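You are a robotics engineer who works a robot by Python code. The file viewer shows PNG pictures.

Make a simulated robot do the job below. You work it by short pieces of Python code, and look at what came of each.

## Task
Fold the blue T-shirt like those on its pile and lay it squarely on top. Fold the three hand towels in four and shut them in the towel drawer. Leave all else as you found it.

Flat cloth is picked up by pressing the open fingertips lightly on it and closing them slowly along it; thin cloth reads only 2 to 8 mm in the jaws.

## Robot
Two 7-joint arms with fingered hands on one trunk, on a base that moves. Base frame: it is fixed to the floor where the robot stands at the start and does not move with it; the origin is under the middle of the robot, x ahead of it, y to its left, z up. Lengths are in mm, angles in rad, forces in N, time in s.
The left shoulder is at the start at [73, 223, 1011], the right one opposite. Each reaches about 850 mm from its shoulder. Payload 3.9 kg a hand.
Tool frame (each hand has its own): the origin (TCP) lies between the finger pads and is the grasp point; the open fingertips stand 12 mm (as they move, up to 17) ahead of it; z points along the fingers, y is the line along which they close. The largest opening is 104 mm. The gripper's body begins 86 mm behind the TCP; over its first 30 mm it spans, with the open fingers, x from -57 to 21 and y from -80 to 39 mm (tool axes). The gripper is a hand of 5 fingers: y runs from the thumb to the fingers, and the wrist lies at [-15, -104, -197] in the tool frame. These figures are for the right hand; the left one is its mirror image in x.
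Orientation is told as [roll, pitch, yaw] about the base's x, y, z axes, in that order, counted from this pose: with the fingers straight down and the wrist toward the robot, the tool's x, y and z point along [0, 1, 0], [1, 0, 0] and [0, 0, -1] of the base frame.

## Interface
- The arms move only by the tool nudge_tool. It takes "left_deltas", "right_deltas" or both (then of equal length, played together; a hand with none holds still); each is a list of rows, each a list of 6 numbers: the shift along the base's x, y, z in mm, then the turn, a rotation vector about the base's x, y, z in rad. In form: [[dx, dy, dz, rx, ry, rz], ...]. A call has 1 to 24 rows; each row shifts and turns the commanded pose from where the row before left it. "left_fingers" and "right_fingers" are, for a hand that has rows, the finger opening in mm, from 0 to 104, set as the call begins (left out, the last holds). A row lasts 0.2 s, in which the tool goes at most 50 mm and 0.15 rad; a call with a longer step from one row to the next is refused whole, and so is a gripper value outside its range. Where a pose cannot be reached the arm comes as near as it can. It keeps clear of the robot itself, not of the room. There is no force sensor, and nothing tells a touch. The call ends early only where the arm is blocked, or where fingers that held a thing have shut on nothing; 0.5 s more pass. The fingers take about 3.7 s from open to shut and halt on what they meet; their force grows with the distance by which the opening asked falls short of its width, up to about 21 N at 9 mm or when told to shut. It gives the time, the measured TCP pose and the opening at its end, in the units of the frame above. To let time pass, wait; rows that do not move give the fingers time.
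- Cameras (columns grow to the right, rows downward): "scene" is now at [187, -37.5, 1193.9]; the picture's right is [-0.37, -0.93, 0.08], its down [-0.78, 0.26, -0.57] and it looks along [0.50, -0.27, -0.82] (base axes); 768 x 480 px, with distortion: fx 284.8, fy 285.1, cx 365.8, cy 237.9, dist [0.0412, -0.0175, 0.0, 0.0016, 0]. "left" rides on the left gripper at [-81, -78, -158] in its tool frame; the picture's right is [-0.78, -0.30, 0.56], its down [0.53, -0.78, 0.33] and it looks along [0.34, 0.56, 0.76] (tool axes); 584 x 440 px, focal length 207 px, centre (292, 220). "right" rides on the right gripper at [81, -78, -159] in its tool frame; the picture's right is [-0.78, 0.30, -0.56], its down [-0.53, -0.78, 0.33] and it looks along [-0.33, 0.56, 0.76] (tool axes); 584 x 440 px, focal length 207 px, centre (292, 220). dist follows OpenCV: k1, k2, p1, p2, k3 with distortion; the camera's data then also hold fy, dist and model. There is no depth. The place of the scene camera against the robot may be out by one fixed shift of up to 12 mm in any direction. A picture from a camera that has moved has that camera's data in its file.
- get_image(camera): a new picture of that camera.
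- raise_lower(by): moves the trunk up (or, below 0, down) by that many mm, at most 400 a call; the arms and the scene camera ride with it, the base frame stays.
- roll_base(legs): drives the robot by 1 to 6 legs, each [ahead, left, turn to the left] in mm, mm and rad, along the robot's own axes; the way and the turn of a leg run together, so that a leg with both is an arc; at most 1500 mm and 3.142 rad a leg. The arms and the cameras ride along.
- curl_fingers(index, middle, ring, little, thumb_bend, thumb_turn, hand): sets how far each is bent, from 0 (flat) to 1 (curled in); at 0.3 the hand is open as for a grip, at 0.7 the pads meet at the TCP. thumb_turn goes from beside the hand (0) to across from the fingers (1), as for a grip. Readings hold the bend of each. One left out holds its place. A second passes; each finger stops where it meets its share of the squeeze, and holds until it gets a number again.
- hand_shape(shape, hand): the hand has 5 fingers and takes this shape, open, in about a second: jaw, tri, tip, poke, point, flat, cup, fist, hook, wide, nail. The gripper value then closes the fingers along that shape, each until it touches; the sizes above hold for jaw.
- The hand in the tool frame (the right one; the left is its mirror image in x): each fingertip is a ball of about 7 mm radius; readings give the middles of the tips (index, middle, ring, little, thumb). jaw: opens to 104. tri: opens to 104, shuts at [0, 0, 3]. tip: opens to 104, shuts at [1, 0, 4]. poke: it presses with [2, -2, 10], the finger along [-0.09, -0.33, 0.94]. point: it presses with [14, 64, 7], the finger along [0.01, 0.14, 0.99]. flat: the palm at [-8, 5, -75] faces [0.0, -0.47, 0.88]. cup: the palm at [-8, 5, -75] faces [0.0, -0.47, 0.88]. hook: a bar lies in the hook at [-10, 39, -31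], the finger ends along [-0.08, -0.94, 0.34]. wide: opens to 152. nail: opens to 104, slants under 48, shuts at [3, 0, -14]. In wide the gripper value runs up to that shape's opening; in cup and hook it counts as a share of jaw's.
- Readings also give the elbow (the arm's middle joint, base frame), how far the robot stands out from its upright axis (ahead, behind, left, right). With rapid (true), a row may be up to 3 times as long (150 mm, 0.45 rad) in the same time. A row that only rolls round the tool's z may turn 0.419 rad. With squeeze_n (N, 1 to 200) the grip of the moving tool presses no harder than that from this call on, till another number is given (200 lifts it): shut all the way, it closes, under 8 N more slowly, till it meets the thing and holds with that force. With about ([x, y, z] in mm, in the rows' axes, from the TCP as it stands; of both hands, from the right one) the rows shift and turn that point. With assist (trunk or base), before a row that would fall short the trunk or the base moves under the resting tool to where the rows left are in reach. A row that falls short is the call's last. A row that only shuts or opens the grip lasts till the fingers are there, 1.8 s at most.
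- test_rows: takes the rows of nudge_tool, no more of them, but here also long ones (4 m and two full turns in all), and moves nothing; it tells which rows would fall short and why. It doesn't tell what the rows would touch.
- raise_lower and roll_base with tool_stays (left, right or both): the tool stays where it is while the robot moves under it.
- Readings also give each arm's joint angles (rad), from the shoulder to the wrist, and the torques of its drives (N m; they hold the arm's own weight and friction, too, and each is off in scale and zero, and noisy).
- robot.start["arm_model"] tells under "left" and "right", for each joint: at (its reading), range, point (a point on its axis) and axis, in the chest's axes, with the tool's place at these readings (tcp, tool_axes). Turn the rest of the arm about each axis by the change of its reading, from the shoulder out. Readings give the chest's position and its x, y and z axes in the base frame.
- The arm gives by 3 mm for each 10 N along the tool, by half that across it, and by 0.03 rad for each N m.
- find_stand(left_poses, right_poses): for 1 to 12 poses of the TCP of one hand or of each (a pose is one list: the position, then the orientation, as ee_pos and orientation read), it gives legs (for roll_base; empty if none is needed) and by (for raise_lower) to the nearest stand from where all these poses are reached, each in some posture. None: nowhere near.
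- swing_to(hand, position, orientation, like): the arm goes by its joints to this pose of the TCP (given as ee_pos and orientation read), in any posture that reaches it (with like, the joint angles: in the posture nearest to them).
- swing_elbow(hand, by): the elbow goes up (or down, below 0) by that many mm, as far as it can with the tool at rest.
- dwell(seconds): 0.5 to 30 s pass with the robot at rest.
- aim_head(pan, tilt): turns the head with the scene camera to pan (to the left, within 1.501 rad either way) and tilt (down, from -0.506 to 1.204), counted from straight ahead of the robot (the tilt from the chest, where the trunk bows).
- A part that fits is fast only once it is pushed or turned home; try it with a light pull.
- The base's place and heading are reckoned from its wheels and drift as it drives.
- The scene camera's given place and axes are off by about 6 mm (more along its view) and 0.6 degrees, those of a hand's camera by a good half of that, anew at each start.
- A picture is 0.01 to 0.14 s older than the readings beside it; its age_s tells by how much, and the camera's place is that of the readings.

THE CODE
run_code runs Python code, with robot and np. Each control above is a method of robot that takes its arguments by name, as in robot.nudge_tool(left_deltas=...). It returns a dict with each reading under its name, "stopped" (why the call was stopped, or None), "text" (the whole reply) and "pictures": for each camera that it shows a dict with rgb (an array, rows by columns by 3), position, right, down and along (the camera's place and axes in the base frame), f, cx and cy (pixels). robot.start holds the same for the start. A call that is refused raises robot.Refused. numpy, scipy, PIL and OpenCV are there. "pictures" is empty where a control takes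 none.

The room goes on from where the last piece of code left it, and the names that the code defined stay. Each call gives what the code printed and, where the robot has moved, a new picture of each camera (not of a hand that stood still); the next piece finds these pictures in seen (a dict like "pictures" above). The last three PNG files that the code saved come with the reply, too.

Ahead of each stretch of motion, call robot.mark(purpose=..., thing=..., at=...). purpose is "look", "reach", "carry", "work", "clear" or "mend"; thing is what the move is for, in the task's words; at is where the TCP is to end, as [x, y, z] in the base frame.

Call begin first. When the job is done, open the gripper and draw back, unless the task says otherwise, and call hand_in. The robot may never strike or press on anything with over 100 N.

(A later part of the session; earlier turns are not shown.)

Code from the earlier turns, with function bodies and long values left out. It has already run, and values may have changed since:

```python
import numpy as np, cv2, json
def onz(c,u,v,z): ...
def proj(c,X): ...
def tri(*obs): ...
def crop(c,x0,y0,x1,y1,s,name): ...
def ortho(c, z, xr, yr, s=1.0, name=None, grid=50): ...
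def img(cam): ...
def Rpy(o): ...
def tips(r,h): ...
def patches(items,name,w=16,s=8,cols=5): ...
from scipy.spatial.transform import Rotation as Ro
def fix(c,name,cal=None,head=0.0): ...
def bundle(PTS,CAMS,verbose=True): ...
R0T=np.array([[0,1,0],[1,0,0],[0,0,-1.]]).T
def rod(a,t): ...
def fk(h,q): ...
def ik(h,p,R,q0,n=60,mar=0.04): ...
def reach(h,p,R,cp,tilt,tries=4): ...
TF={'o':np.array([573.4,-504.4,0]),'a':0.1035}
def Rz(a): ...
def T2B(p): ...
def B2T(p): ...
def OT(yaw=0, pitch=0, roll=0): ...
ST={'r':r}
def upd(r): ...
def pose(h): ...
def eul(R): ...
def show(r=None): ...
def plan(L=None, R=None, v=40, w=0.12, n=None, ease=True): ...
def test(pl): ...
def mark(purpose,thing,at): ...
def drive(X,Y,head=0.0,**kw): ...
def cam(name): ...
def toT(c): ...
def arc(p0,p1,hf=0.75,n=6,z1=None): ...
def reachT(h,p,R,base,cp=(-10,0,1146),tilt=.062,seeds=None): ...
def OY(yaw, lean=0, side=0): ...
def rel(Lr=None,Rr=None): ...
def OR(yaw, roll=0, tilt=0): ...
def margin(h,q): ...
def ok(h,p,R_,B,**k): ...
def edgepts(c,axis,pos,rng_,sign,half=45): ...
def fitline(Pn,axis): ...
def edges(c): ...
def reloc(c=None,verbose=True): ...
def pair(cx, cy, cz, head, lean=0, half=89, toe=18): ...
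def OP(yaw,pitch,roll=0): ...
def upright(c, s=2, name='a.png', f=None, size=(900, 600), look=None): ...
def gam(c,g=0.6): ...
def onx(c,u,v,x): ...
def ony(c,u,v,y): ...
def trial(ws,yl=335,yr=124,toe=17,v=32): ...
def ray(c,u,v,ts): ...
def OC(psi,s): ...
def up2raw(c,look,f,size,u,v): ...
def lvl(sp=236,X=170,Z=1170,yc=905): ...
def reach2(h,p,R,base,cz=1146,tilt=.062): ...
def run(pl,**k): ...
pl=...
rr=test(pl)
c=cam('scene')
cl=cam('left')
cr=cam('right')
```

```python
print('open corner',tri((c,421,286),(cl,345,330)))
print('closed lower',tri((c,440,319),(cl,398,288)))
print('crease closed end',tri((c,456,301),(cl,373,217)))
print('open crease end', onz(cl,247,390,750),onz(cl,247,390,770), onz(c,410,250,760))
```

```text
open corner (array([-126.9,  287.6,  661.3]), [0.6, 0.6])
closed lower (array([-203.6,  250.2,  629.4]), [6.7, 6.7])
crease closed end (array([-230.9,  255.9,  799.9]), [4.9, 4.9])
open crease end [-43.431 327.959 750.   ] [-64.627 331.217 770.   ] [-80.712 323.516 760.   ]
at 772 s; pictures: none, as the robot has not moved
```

```python
pl=plan([((-156,290,800),OP(-90,-18))],None,v=20,w=0.1)
rr=test(pl); assert 'every row' in rr['text']
run(pl)
c=cam('scene');cl=cam('left');cr=cam('right')
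crop(gam(c,0.7),360,215,500,340,7,'a.png')
upright(gam(cl,0.8),look=(-158,300,730),f=500,name='b.png',size=(900,700))
upright(gam(cr,0.8),look=(-158,300,730),f=1000,name='c.png',size=(900,700));
```

```text
N 6 every row is in reach
left fingertips at the last pose, as now bent (base frame): [[425.0, -232.0, 796.0], [440.0, -226.0, 796.0], [456.0, -223.0, 801.0], [479.0, -265.0, 799.0], [421.0, -210.0, 804.0]]
t 773.2 stopped None
left [-156.2  290.7  800.5] [ 0.    0.32 -1.58] w 4.6 q [1.098, -0.035, -1.285, 1.381, 1.07, -1.414, -0.276] el [-239.  616.  984.] tq [11.19, -3.78, 6.78, 3.5, 0.31, 0.15, -0.16]
right [-151.1   -1.4  890.5] [-0.   -0.43  0.96] w 43.4 q [1.892, 1.607, -2.194, 1.587, -0.37, 0.895, 1.484] el [-524. -125. 1136.] tq [6.97, -3.84, 7.58, 0.78, 0.89, 0.18, 0.09]
base [-550.  428.    0.] -0.011 chest [-564.  424. 1148.] tilt 0.062 [-262.0, 129.0]
at 774 s; pictures: scene, left, a.png, b.png, c.png
```

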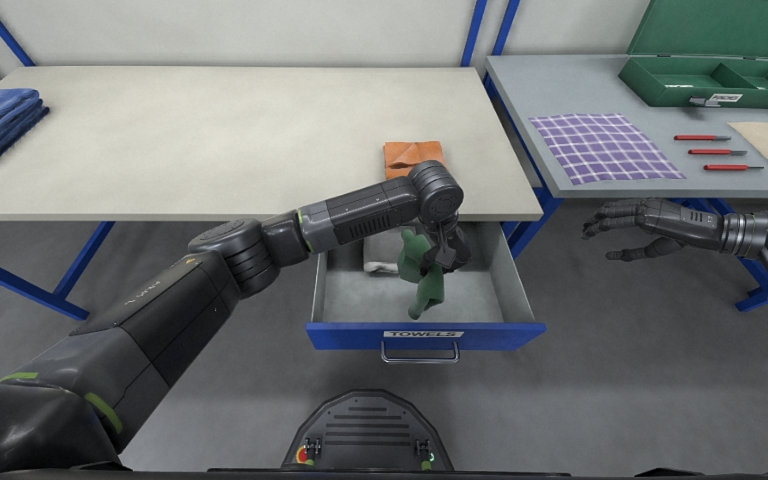

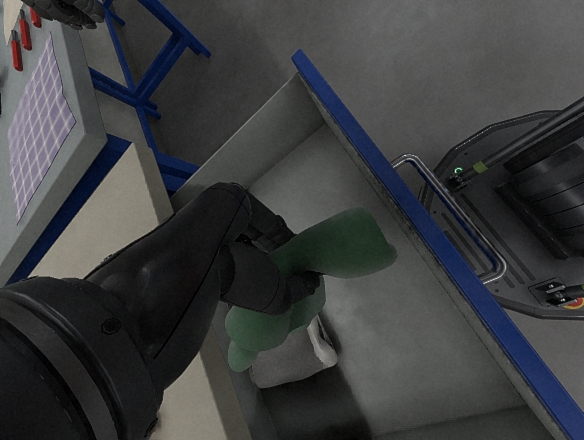

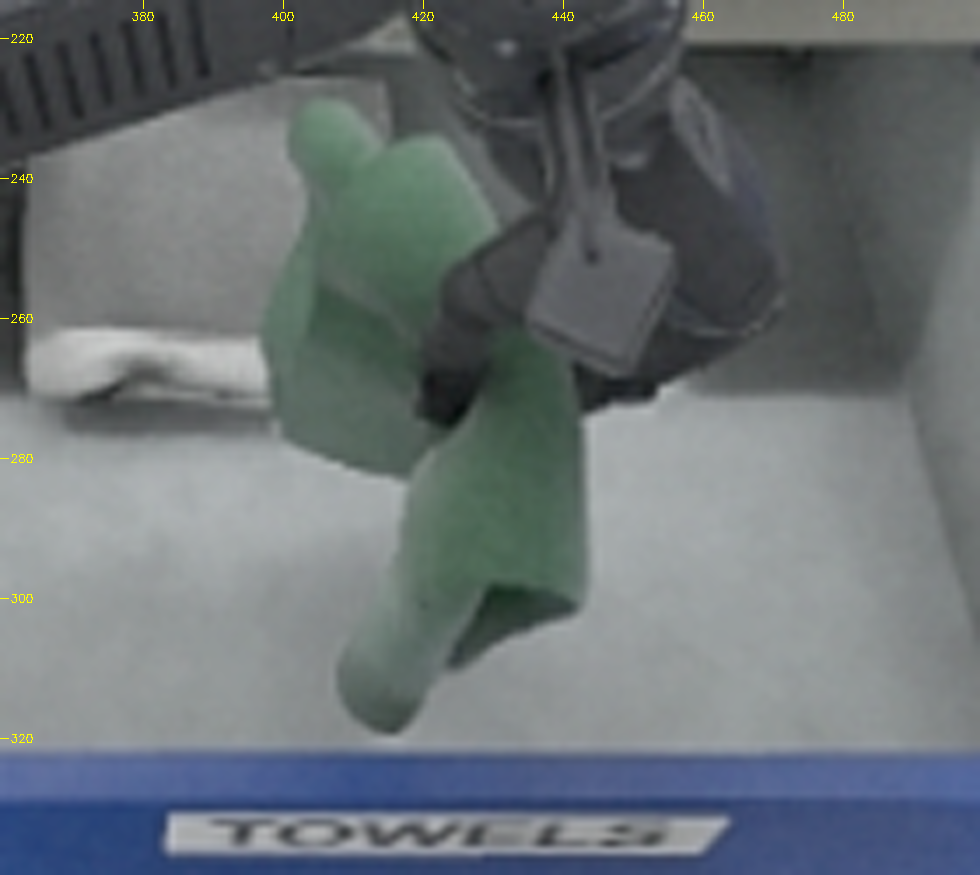

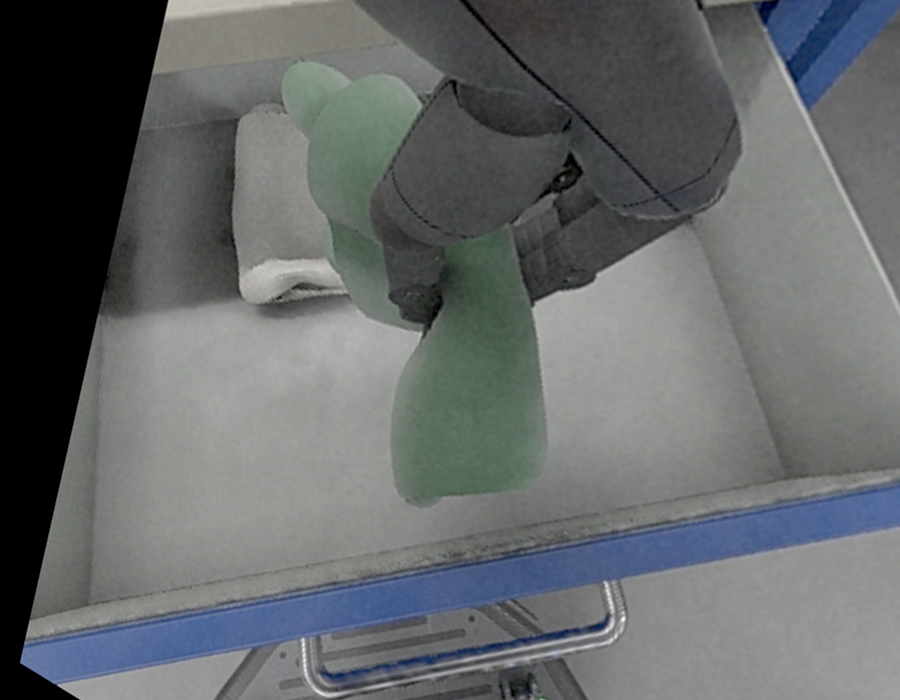

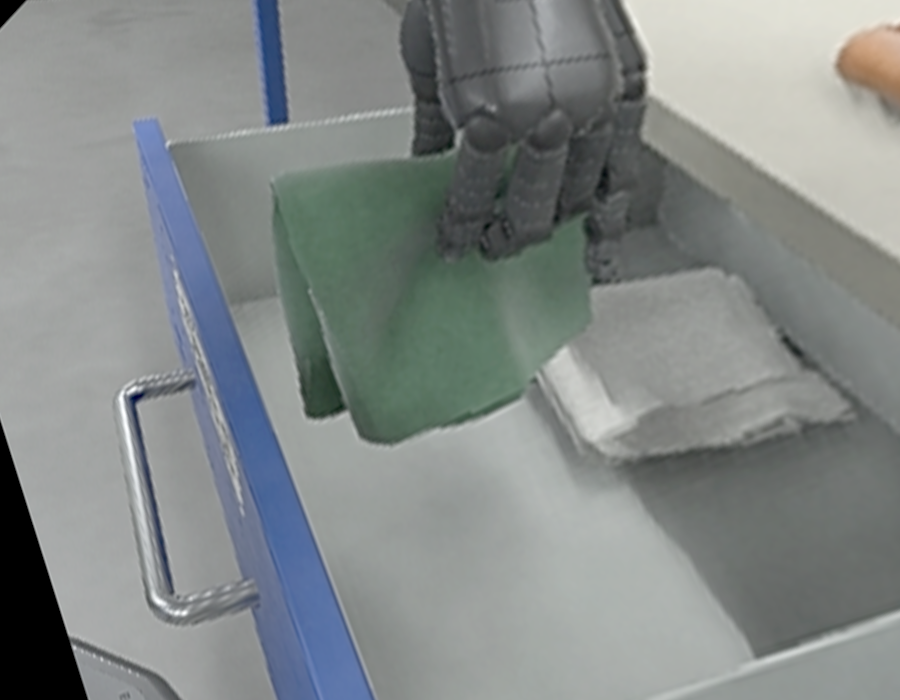

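```python
mark('carry','green hand towel',(-168,192,660))
ws=[((372,796),-24),((388,775),-28),((370,753),-30),((322,726),-32),((262,694),-34)]
pl=plan([((-167,y,z),OP(-90,p)) for (y,z),p in ws],None,v=20,w=0.1)
rr=test(pl); assert 'every row' in rr['text']
run(pl)
c=cam('scene');cl=cam('left');cr=cam('right')
crop(gam(c,0.7),340,215,500,340,6,'a.png')
upright(gam(cl,0.7),look=(-158,300,660),f=500,name='b.png',size=(900,700))
upright(gam(cr,0.8),look=(-158,300,680),f=1000,name='c.png',size=(900,700));
```

```text
N 15 every row is in reach
left fingertips at the last pose, as now bent (base frame): [[419.0, -259.0, 689.0], [434.0, -255.0, 690.0], [450.0, -253.0, 694.0], [473.0, -292.0, 680.0], [416.0, -241.0, 703.0]]
t 777.3 stopped None
left [-166.9  261.5  693.9] [-0.    0.59 -1.57] w 4.6 q [1.054, -0.363, -1.508, 0.798, 1.016, -1.333, -0.361] el [-272.  512.  983.] tq [9.78, -5.58, 4.77, 2.84, 0.05, -0.05, -0.12]
right [-151.2   -1.6  890.8] [-0.   -0.43  0.96] w 43.4 q [1.895, 1.609, -2.19, 1.59, -0.375, 0.894, 1.489] el [-525. -125. 1135.] tq [7.02, -3.68, 7.25, 0.88, 0.99, 0.03, 0.04]
base [-550.  428.    0.] -0.011 chest [-564.  423. 1147.] tilt 0.062 [-262.0, 129.0]
at 778 s; pictures: scene, left, a.png, b.png, c.png
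```

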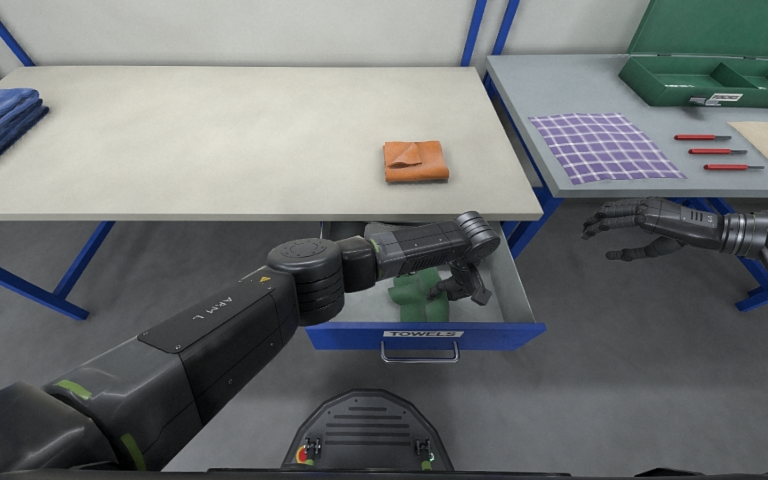

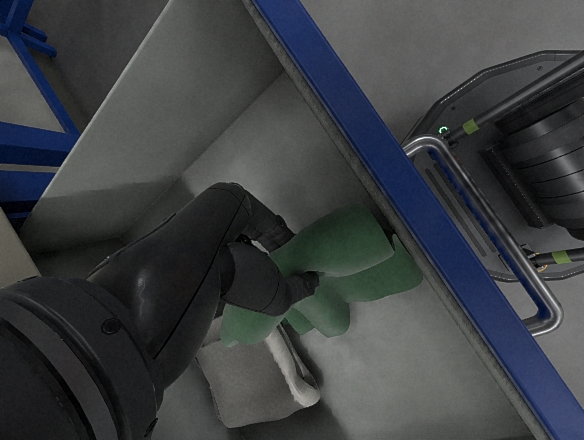

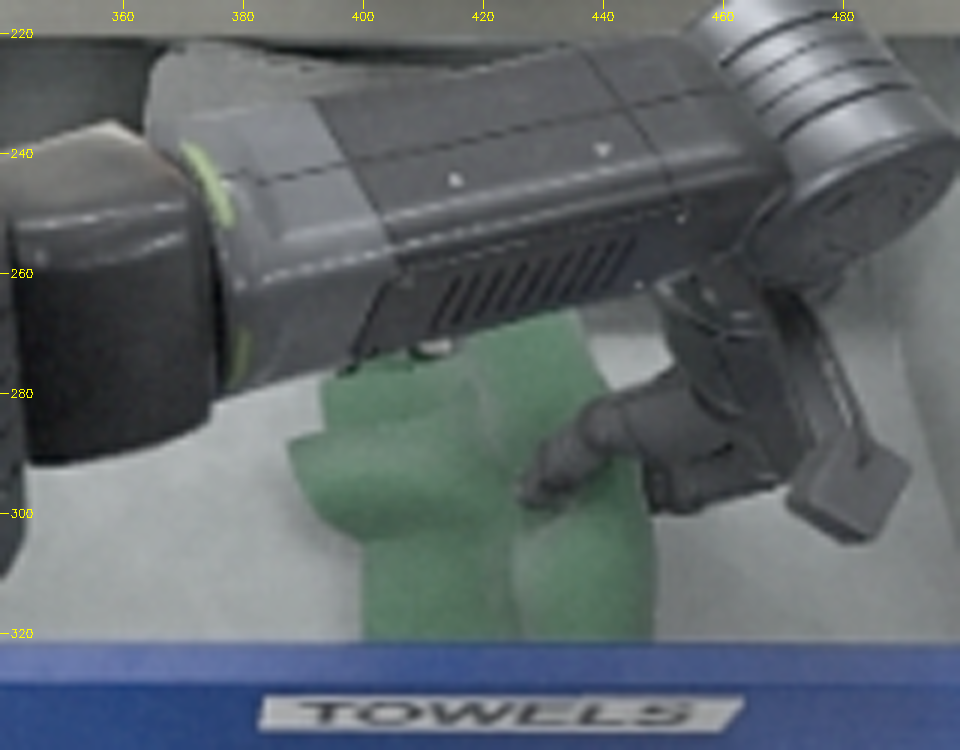

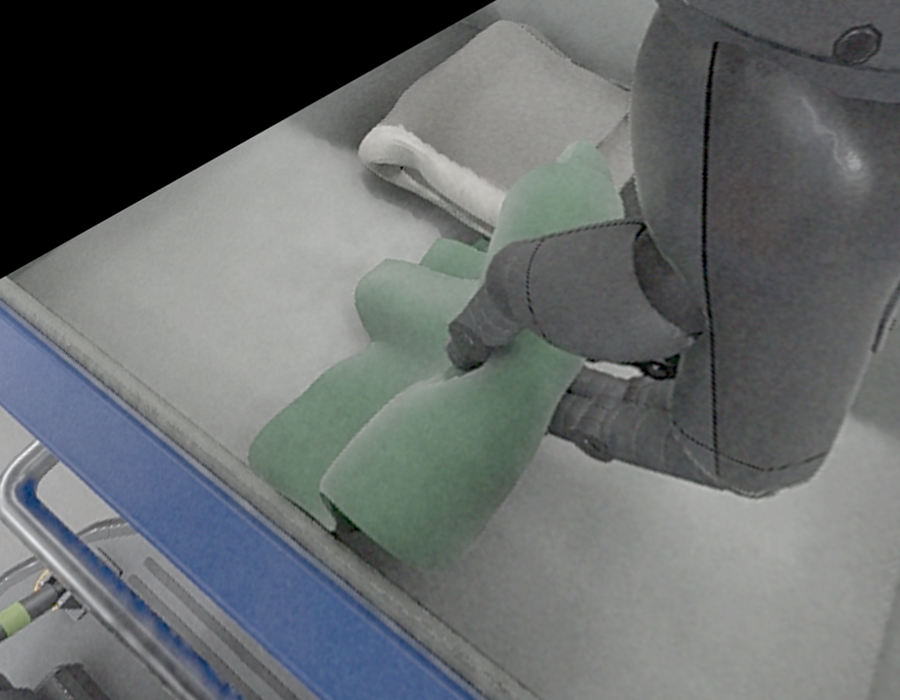

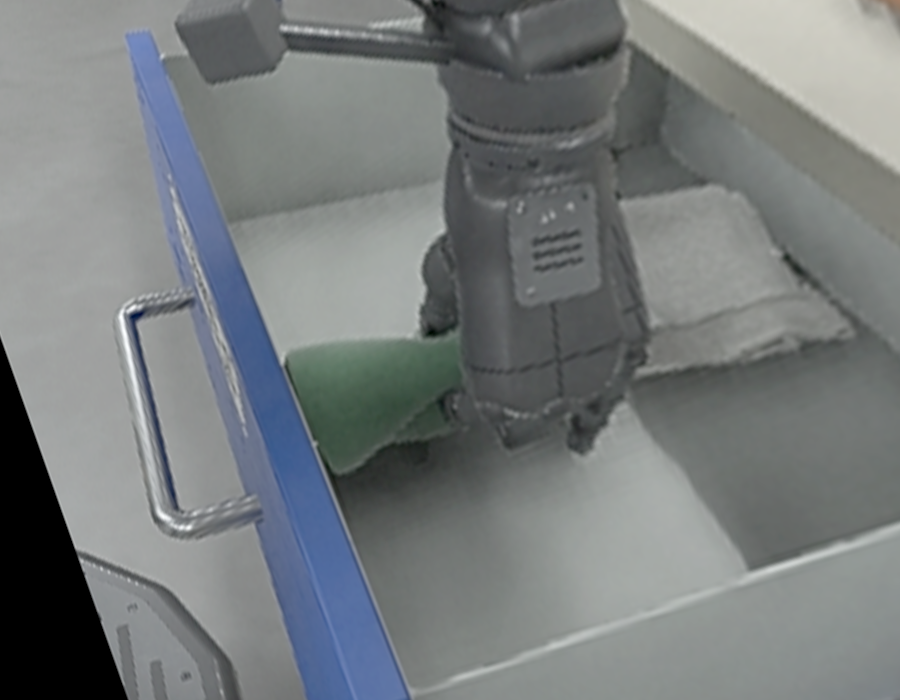

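```python
ws=[((-160,228,677),-34),((-152,198,663),-34)]
pl=plan([(p,OP(-90,a)) for p,a in ws],None,v=13,w=0.1)
rr=test(pl); assert 'every row' in rr['text']
run(pl)
c=cam('scene');cl=cam('left');cr=cam('right')
crop(gam(c,0.7),370,230,520,340,6,'a.png')
upright(gam(cl,0.7),look=(-150,250,650),f=600,name='b.png',size=(1000,800))
ortho(gam(cl,0.7),640,(-270,0),(70,400),2.7,'c.png');
```

```text
N 7 left hand would fall short: row 1, 2, 3, 4, 5, 6, 7 (row 1: the arm would meet the robot's body; short by 6.0 mm and 0.0 rad; no clear posture reaches the last pose from here; it does with the base 71.0 mm ahead and -71.0 to the left; it does with the tool turned by [-0.314, -0.367, -0.209] rad about the base axes; with assist the robot looks for a place from which the rows are in reach)
left fingertips at the last pose, as now bent (base frame): [[443.0, -320.0, 658.0], [459.0, -316.0, 659.0], [474.0, -314.0, 664.0], [497.0, -353.0, 649.0], [441.0, -301.0, 672.0]]
Traceback (most recent call last):
  File "code227", line 3, in <module>
    rr=test(pl); assert 'every row' in rr['text']
                        ^^^^^^^^^^^^^^^^^^^^^^^^^
AssertionError
at 778 s; pictures: scene
```

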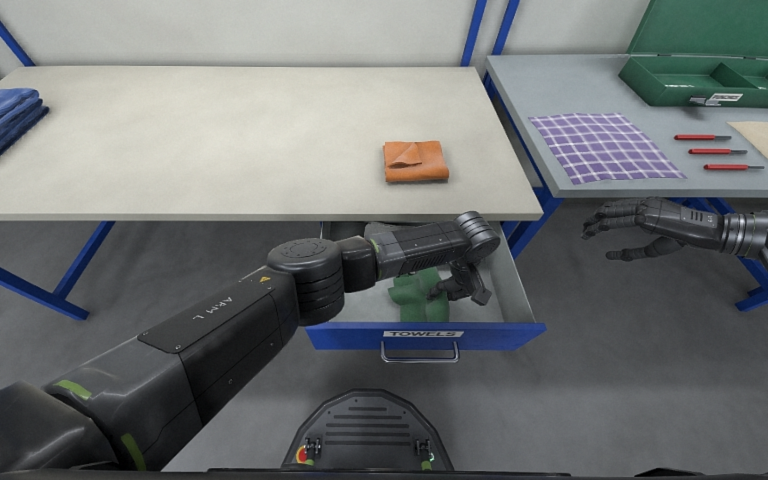

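```python
drive(-535,318,0,tool_stays='left')
c=reloc()
ws=[((-160,228,677),-34),((-152,198,663),-34)]
pl=plan([(p,OP(-90,a)) for p,a in ws],None,v=13,w=0.1)
rr=test(pl); assert 'every row' in rr['text']
run(pl)
c=cam('scene');cl=cam('left');cr=cam('right')
crop(gam(c,0.7),330,230,480,340,6,'a.png')
upright(gam(cl,0.7),look=(-150,250,650),f=600,name='b.png',size=(1000,800))
ortho(gam(cl,0.7),640,(-270,0),(70,400),2.7,'c.png');
```

```text
t 780.1 stopped None
left [-167.2  262.1  693.9] [-0.01  0.59 -1.57] w 4.6 q [1.035, 0.023, -1.534, 1.335, 1.0, -1.403, -0.232] el [-238.  529.  962.] tq [10.12, -2.53, 6.61, 3.42, 0.23, -0.26, -0.21]
right [-131.5 -106.2  890.4] [ 0.   -0.43  0.97] w 43.4 q [1.894, 1.607, -2.192, 1.588, -0.372, 0.894, 1.485] el [-503. -232. 1136.] tq [6.67, -3.73, 6.93, 0.89, 0.89, 0.03, 0.05]
base [-538.  319.    0.] -0.0 chest [-549.  314. 1148.] tilt 0.062 [-263.0, 129.0]
edges (array([-0.003,  1.387]), 112, (np.float64(20.0), np.float64(1160.0))) None (array([0.003, 0.62 ]), 122, (np.float64(10.0), np.float64(736.0)))
shift [ 1.4 -1.1  0. ] 0.0026
N 7 every row is in reach
left fingertips at the last pose, as now bent (base frame): [[444.0, -321.0, 658.0], [460.0, -316.0, 659.0], [476.0, -315.0, 664.0], [498.0, -354.0, 649.0], [442.0, -302.0, 672.0]]
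t 782.2 stopped None
left [-152.6  198.   663.3] [ 0.    0.59 -1.57] w 4.6 q [1.005, -0.241, -1.536, 0.915, 0.984, -1.302, -0.356] el [-256.  446.  962.] tq [9.53, -4.43, 4.33, 3.26, 0.01, -0.09, -0.11]
right [-133.4 -103.9  890.9] [-0.   -0.43  0.97] w 43.4 q [1.894, 1.609, -2.192, 1.588, -0.372, 0.894, 1.485] el [-505. -230. 1136.] tq [6.58, -4.04, 7.09, 0.28, 1.0, 0.1, 0.01]
base [-538.  322.    0.] -0.003 chest [-550.  318. 1148.] tilt 0.062 [-263.0, 129.0]
at 782 s; pictures: scene, right, left, a.png, b.png, c.png
```

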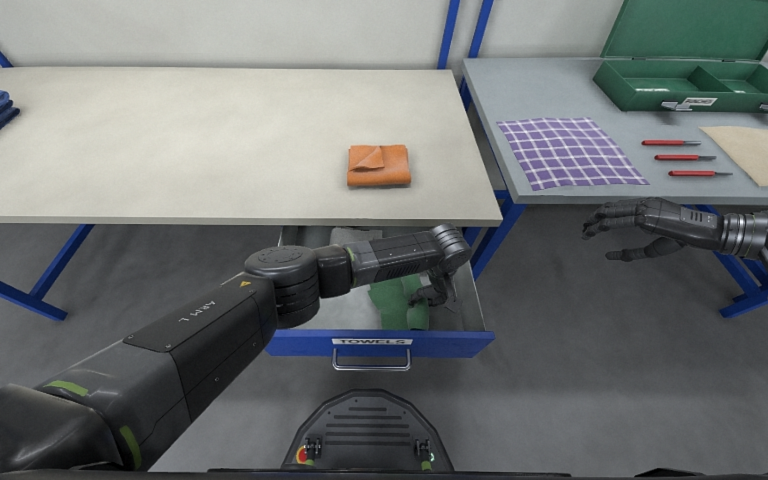

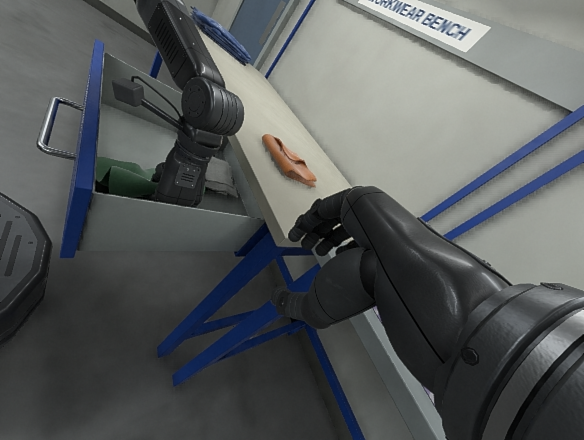

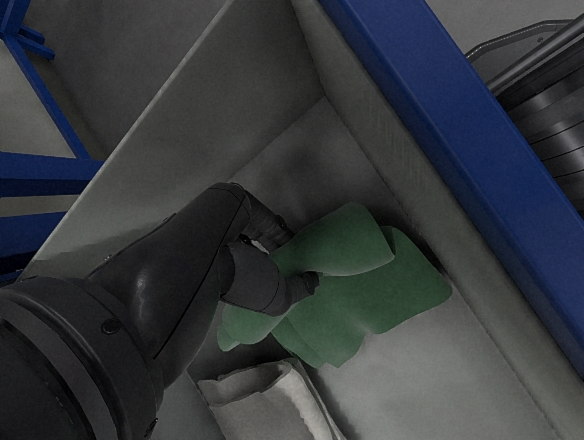

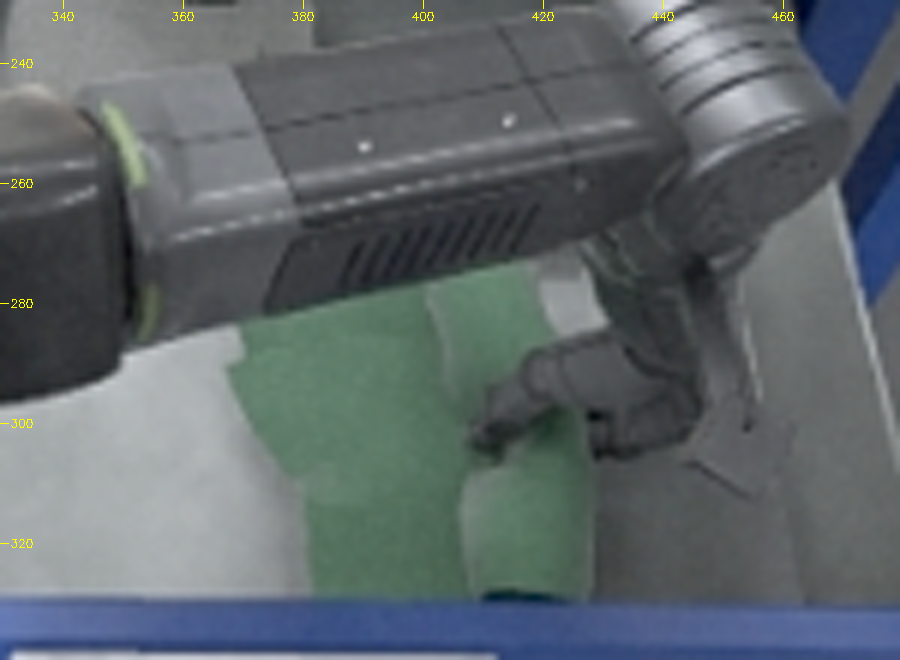

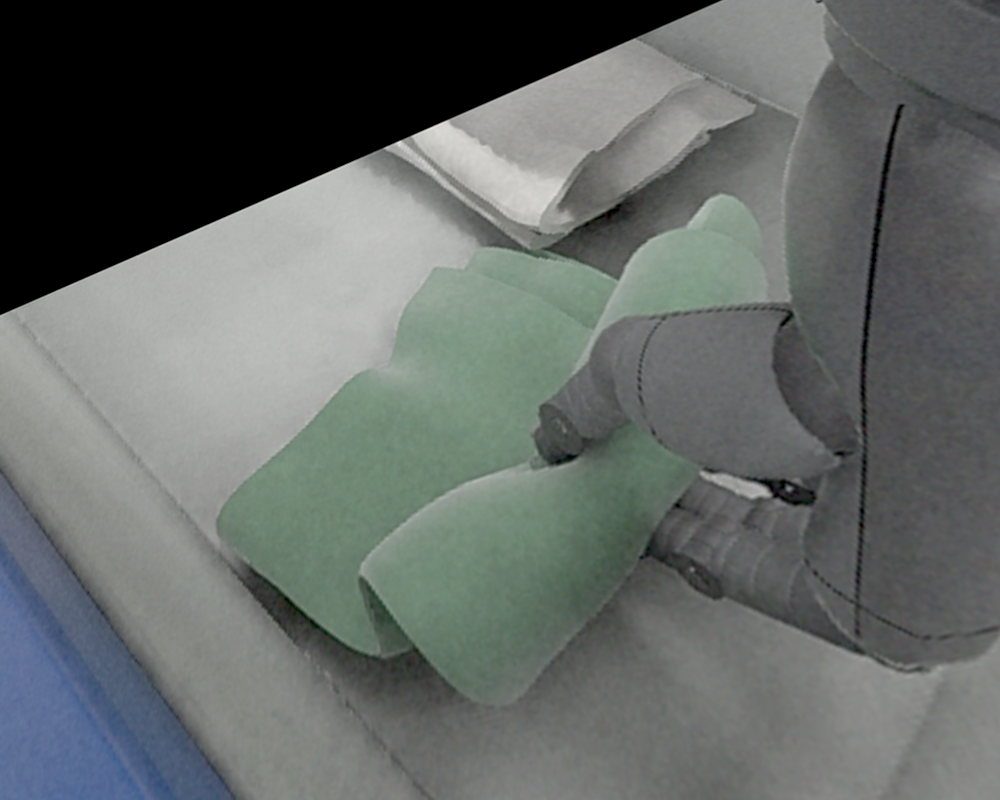

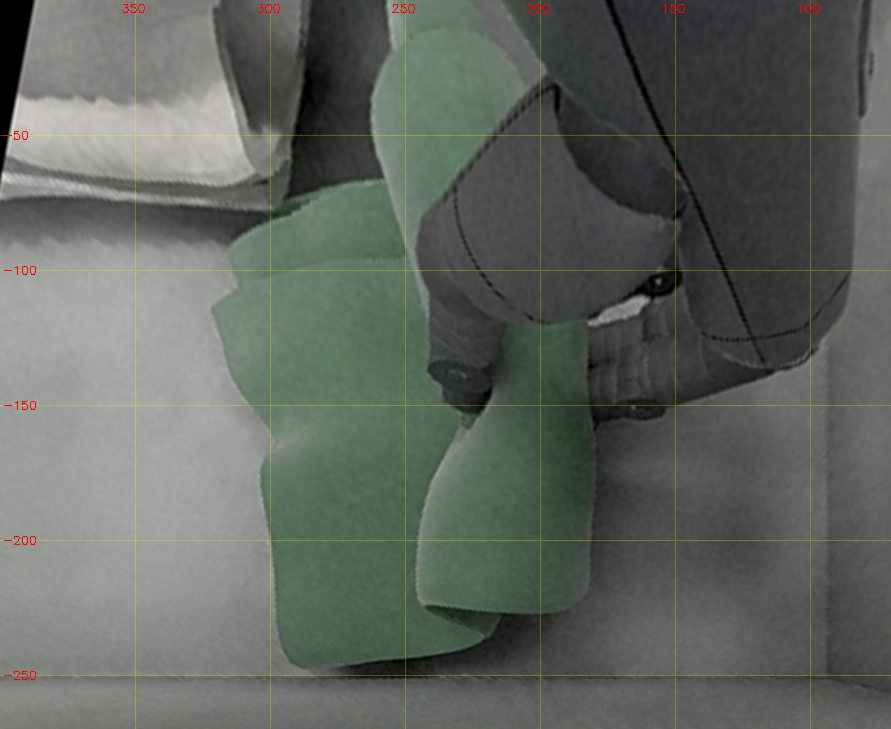

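```python
mark('clear','green hand towel',(-150,180,800))
run(rel([[0.3,-0.5,0.3]]*6,None),lf=38,squeeze_n=200,quiet=True)
ws=[((-149,178,668),-22),((-148,158,674),-8),((-148,160,720),0),((-150,180,795),2)]
pl=plan([(p,OP(-90,a)) for p,a in ws],None,v=15,w=0.09)
rr=test(pl); assert 'every row' in rr['text']
run(pl)
c=cam('scene');cl=cam('left');cr=cam('right')
ortho(gam(c,0.7),640,(-270,130),(70,470),2.4,'a.png')
upright(gam(cl,0.7),look=(-150,230,640),f=700,name='b.png',size=(1000,800))
ortho(gam(cl,0.7),640,(-270,0),(70,400),2.7,'c.png');
```

```text
N 16 every row is in reach
left fingertips at the last pose, as now bent (base frame): [[452.0, -364.0, 792.0], [469.0, -361.0, 792.0], [486.0, -359.0, 796.0], [501.0, -358.0, 809.0], [450.0, -311.0, 792.0]]
t 788.0 stopped None
left [-150.   179.4  794.8] [ 0.   -0.04 -1.57] w 38.4 q [1.042, 0.168, -1.328, 1.555, 1.196, -1.018, -0.333] el [-236.  579.  969.] tq [10.85, -1.95, 7.93, 3.76, 0.46, 0.54, -0.15]
right [-133.4 -103.9  891. ] [-0.   -0.43  0.96] w 43.4 q [1.892, 1.607, -2.196, 1.583, -0.367, 0.895, 1.48] el [-505. -230. 1136.] tq [6.0, -4.54, 6.93, 0.3, 1.01, 0.08, 0.0]
base [-538.  322.    0.] -0.003 chest [-550.  318. 1148.] tilt 0.061 [-263.0, 129.0]
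at 788 s; pictures: scene, left, a.png, b.png, c.png
```

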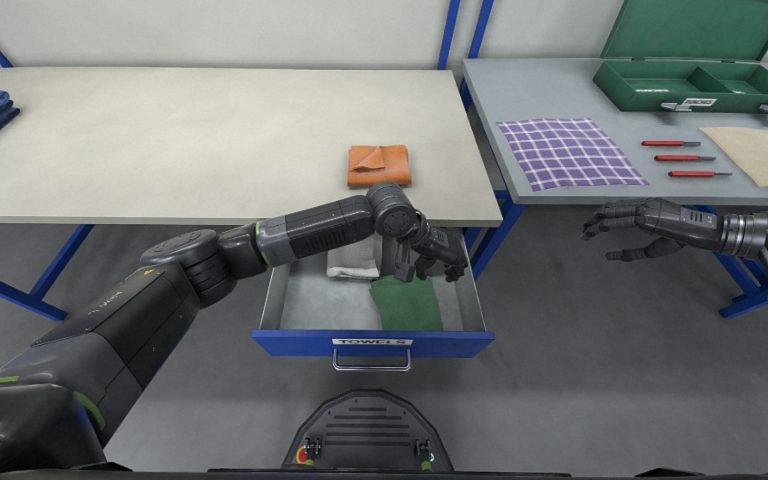

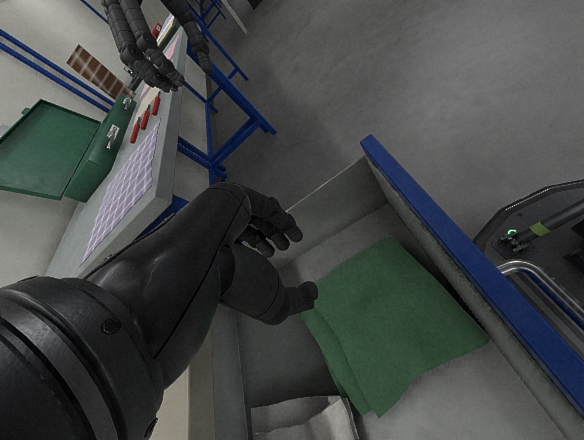

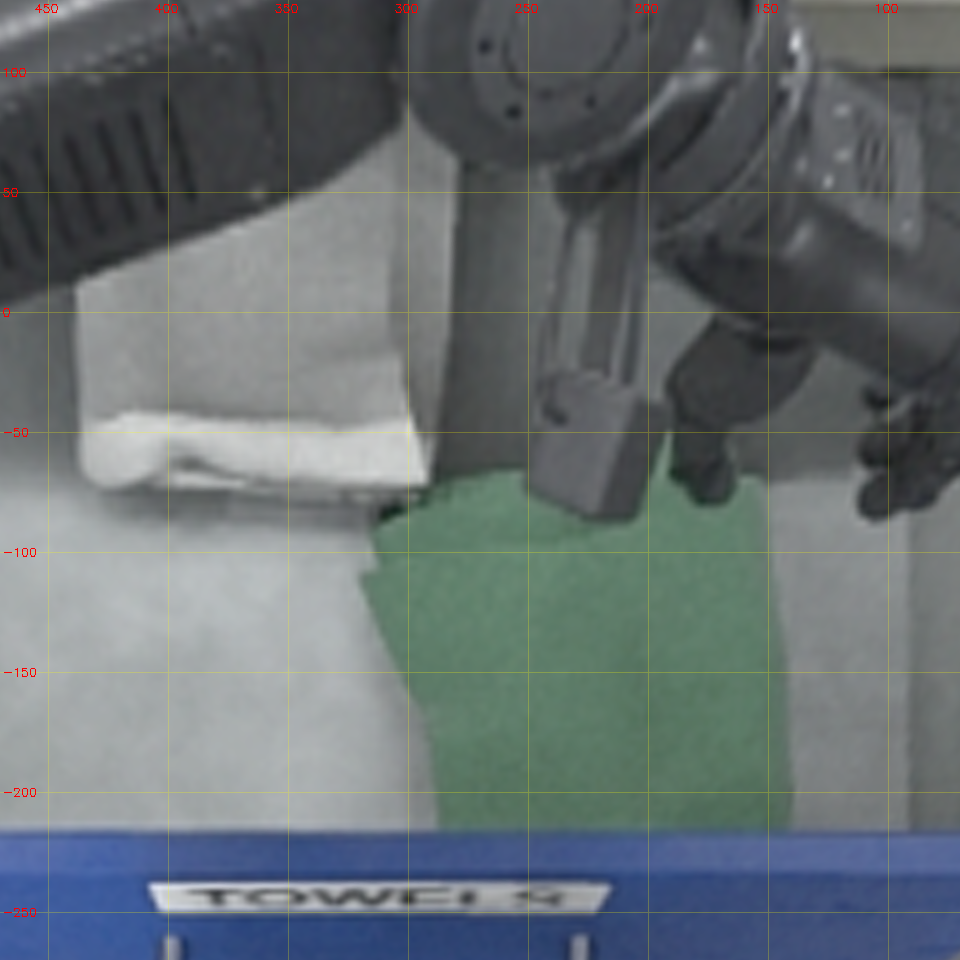

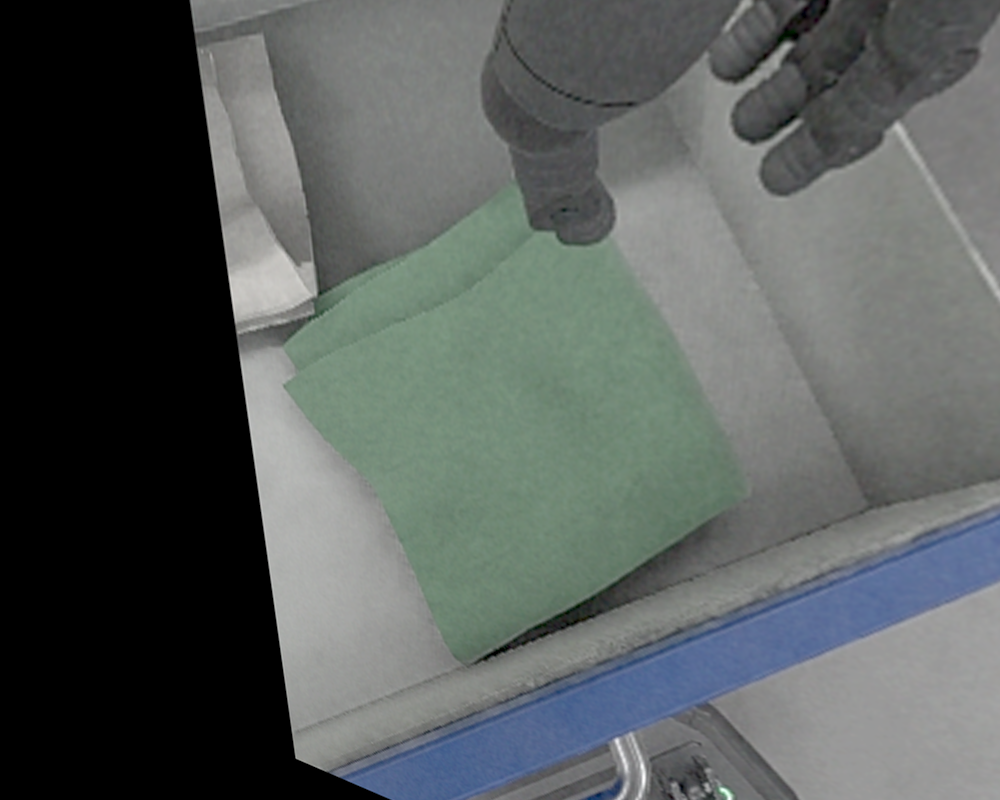

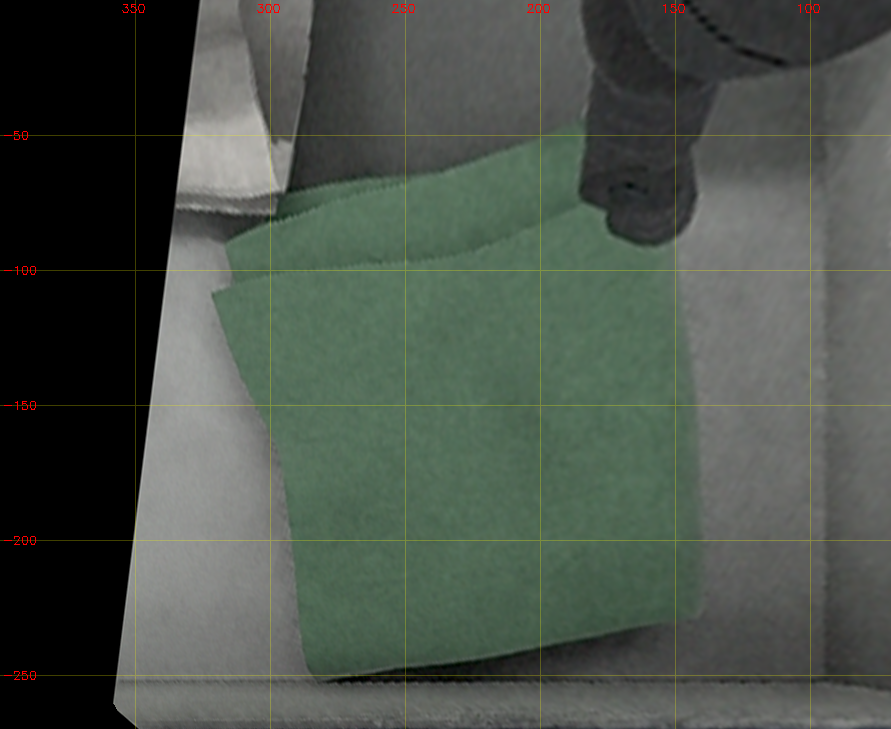

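```python
mark('reach','orange hand towel',(178,256,822))
L=[((-160,330,860),OP(-80,10)),((-160,560,885),OP(-65,20)),((-150,700,890),OP(-55,25)),((-150,720,890),OP(-55,25))]
R=[((-90,-40,895),OP(45,20)),((40,110,895),OP(25,12)),((170,245,868),OR(2,0,1)),((178,256,836),OR(0,0,1))]
pl=plan(L,R,v=38,w=0.13)
rr=test(pl); assert 'every row' in rr['text']
run(pl,rf=43)
c=cam('scene');cl=cam('left');cr=cam('right')
ortho(gam(c,0.7),640,(-270,130),(70,550),2.1,'a.png')
upright(gam(cl,0.7),look=(-100,280,640),f=1500,name='b.png',size=(1000,700))
ortho(gam(cr,0.9),818,(50,300),(170,420),3,'c.png');
```

```text
N 19 right hand would fall short: row 15, 16, 17, 18 (row 15: joint 5, 7 at its end (1 is at the shoulder); short by 41.0 mm and 0.087 rad; another posture of the arm reaches the last pose; with assist the robot looks for a place from which the rows are in reach)
left fingertips at the last pose, as now bent (base frame): [[383.0, 175.0, 898.0], [395.0, 186.0, 898.0], [406.0, 199.0, 902.0], [415.0, 212.0, 914.0], [354.0, 214.0, 877.0]]
right fingertips at the last pose, as now bent (base frame): [[794.0, -200.0, 832.0], [797.0, -217.0, 832.0], [799.0, -233.0, 836.0], [805.0, -248.0, 848.0], [737.0, -215.0, 832.0]]
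Traceback (most recent call last):
  File "code230", line 5, in <module>
    rr=test(pl); assert 'every row' in rr['text']
                        ^^^^^^^^^^^^^^^^^^^^^^^^^
AssertionError
at 788 s; pictures: scene
```

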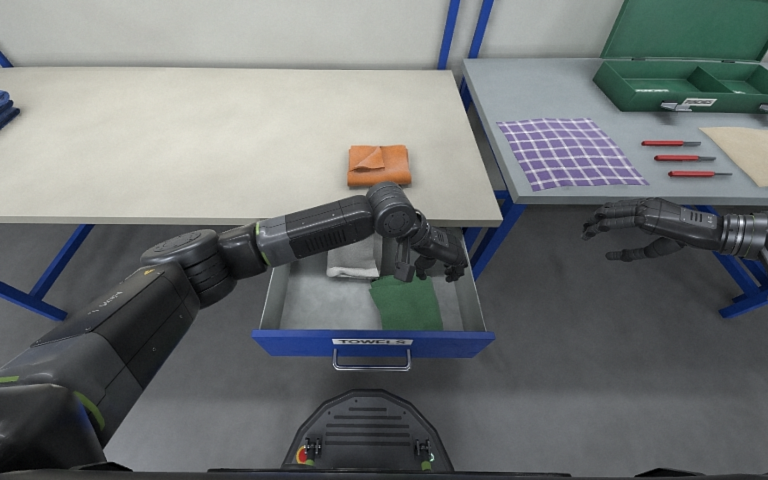

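```python
end=[((170,245,868),OR(2,0,1)),((178,256,836),OR(0,0,1))]
cands={
'a':[((-110,10,880),OP(35,35)),((10,150,890),OP(15,30))]+end,
'b':[((-130,40,880),OP(40,20)),((-20,190,890),OP(20,20))]+end,
'c':[((-80,-60,900),OP(30,0)),((50,100,900),OP(12,-5))]+end,
'd':[((-110,20,880),OP(60,25)),((20,170,890),OP(45,15)),((170,245,868),OR(32,0,1)),((178,256,836),OR(30,0,1))]}
for k,w in cands.items():
    print(k); r_=robot.test_rows(right_deltas=[list(x) for x in plan(None,w,v=38,w=0.13)['right']][:24]); print(r_['text'].split('\n')[0])
```

```text
a
right hand would fall short: row 9, 10, 11, 12, 13, 14, 15 (row 9: joint 3, 5 at its end (1 is at the shoulder); short by 11.0 mm and 0.035 rad; another posture of the arm reaches the last pose; with assist the robot looks for a place from which the rows are in reach)
b
right hand would fall short: row 12, 13, 14, 15, 16, 17, 18 (row 12: joint 1, 2 at its end (1 is at the shoulder); short by 13.0 mm and 0.035 rad; another posture of the arm reaches the last pose; with assist the robot looks for a place from which the rows are in reach)
c
right hand would fall short: row 12, 13, 14, 15, 16, 17, 18 (row 12: joint 5, 7 at its end (1 is at the shoulder); short by 13.0 mm and 0.017 rad; another posture of the arm reaches the last pose; with assist the robot looks for a place from which the rows are in reach)
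d
every row is in reach
at 788 s; pictures: scene
```

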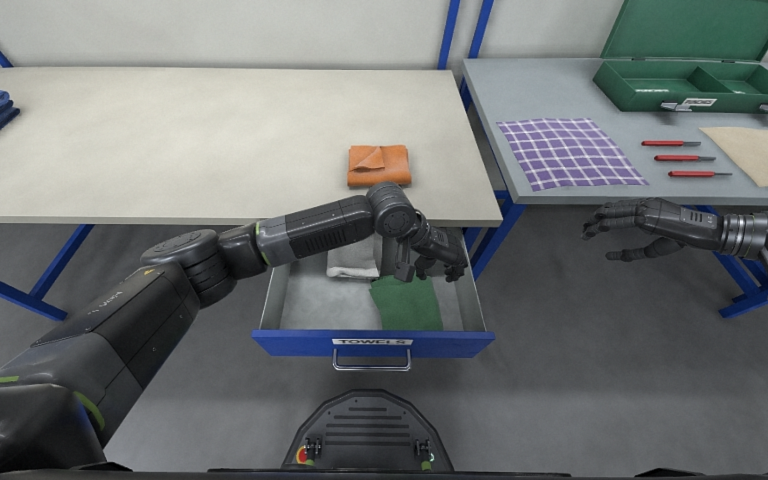

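```python
r=ST['r']; C=np.array(r['chest axes']).T; cp=np.array(r['chest position'])
pT=np.array([130,235,915.]); RT=OP(4,8)
pB=T2B(pT); RB_=Rz(TF['a'])@RT
q1,e,pts=ik('right',C.T@(pB-cp),C.T@RB_,[1.15,0.2,-0.8,1.0,0.3,-1.2,0.75],80); print(q1,e)
q0=np.array(r['right_joint angles'])
for u in np.linspace(0,1,9):
    o=fk('right',q0+(q1-q0)*u); print(round(u,2),B2T(C@o[0]+cp).round())
```

```text
[ 1.113  0.233 -0.813  1.29   0.405 -1.297  0.623] 0.0011176872275661975
0.0 [-135. -104.  892.]
0.12 [-27. -86. 939.]
0.25 [ 64. -49. 989.]
0.38 [ 134.   -3. 1030.]
0.5 [ 180.   43. 1053.]
0.62 [ 204.   86. 1051.]
0.75 [ 206.  129. 1021.]
0.88 [183. 178. 971.]
1.0 [130. 235. 915.]
at 788 s; pictures: none, as the robot has not moved
```

```python
mark('clear','green hand towel',(-150,720,890))
pl=plan(L,None,v=42,w=0.13)
rr=test(pl); assert 'every row' in rr['text']
run(pl,quiet=True)
mark('reach','orange hand towel',(178,256,822))
def ori(RT):
    RB=Rz(TF['a'])@RT
    return Ro.from_matrix(RB@R0T.T).as_euler('xyz')
o=ori(RT); assert np.allclose(Rpy(o),Rz(TF['a'])@RT,atol=1e-6)
r=upd(robot.swing_to(hand='right',position=T2B([150,245,890]).tolist(),orientation=ori(OP(2,5)).tolist(),like=q1.tolist())); print(r['stopped'])
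assert not r['stopped']
run(plan(None,[((174,255,858),OR(0,0,1)),((178,256,836),OR(0,0,1))],v=18))
c=cam('scene');cl=cam('left');cr=cam('right')
ortho(gam(c,0.7),640,(-270,130),(70,550),2.1,'a.png')
upright(gam(cl,0.7),look=(-100,280,640),f=1500,name='b.png',size=(1000,700))
ortho(gam(cr,0.9),818,(50,300),(170,420),3,'c.png');
```

```text
N 16 every row is in reach
left fingertips at the last pose, as now bent (base frame): [[383.0, 175.0, 898.0], [395.0, 186.0, 898.0], [406.0, 199.0, 901.0], [415.0, 212.0, 914.0], [354.0, 214.0, 876.0]]
None
t 798.3 stopped None
left [-149.4  722.1  889.5] [ 0.   -0.44 -0.97] w 38.4 q [0.955, 1.663, -1.335, 1.712, 2.875, -0.803, -1.738] el [-513.  872. 1155.] tq [4.18, 9.75, 7.62, 0.69, 1.0, -0.49, -0.19]
right [177.9 256.2 836.1] [ 0.   -0.02  0.  ] w 43.4 q [1.262, 0.04, -1.004, 0.686, 0.553, -1.031, 0.618] el [-201.  101. 1036.] tq [20.08, -1.53, 3.28, 4.63, -0.41, 0.63, 0.06]
base [-538.  322.    0.] -0.003 chest [-549.  324. 1147.] tilt 0.063 [-263.0, 129.0]
at 798 s; pictures: scene, right, left, a.png, b.png, c.png
```

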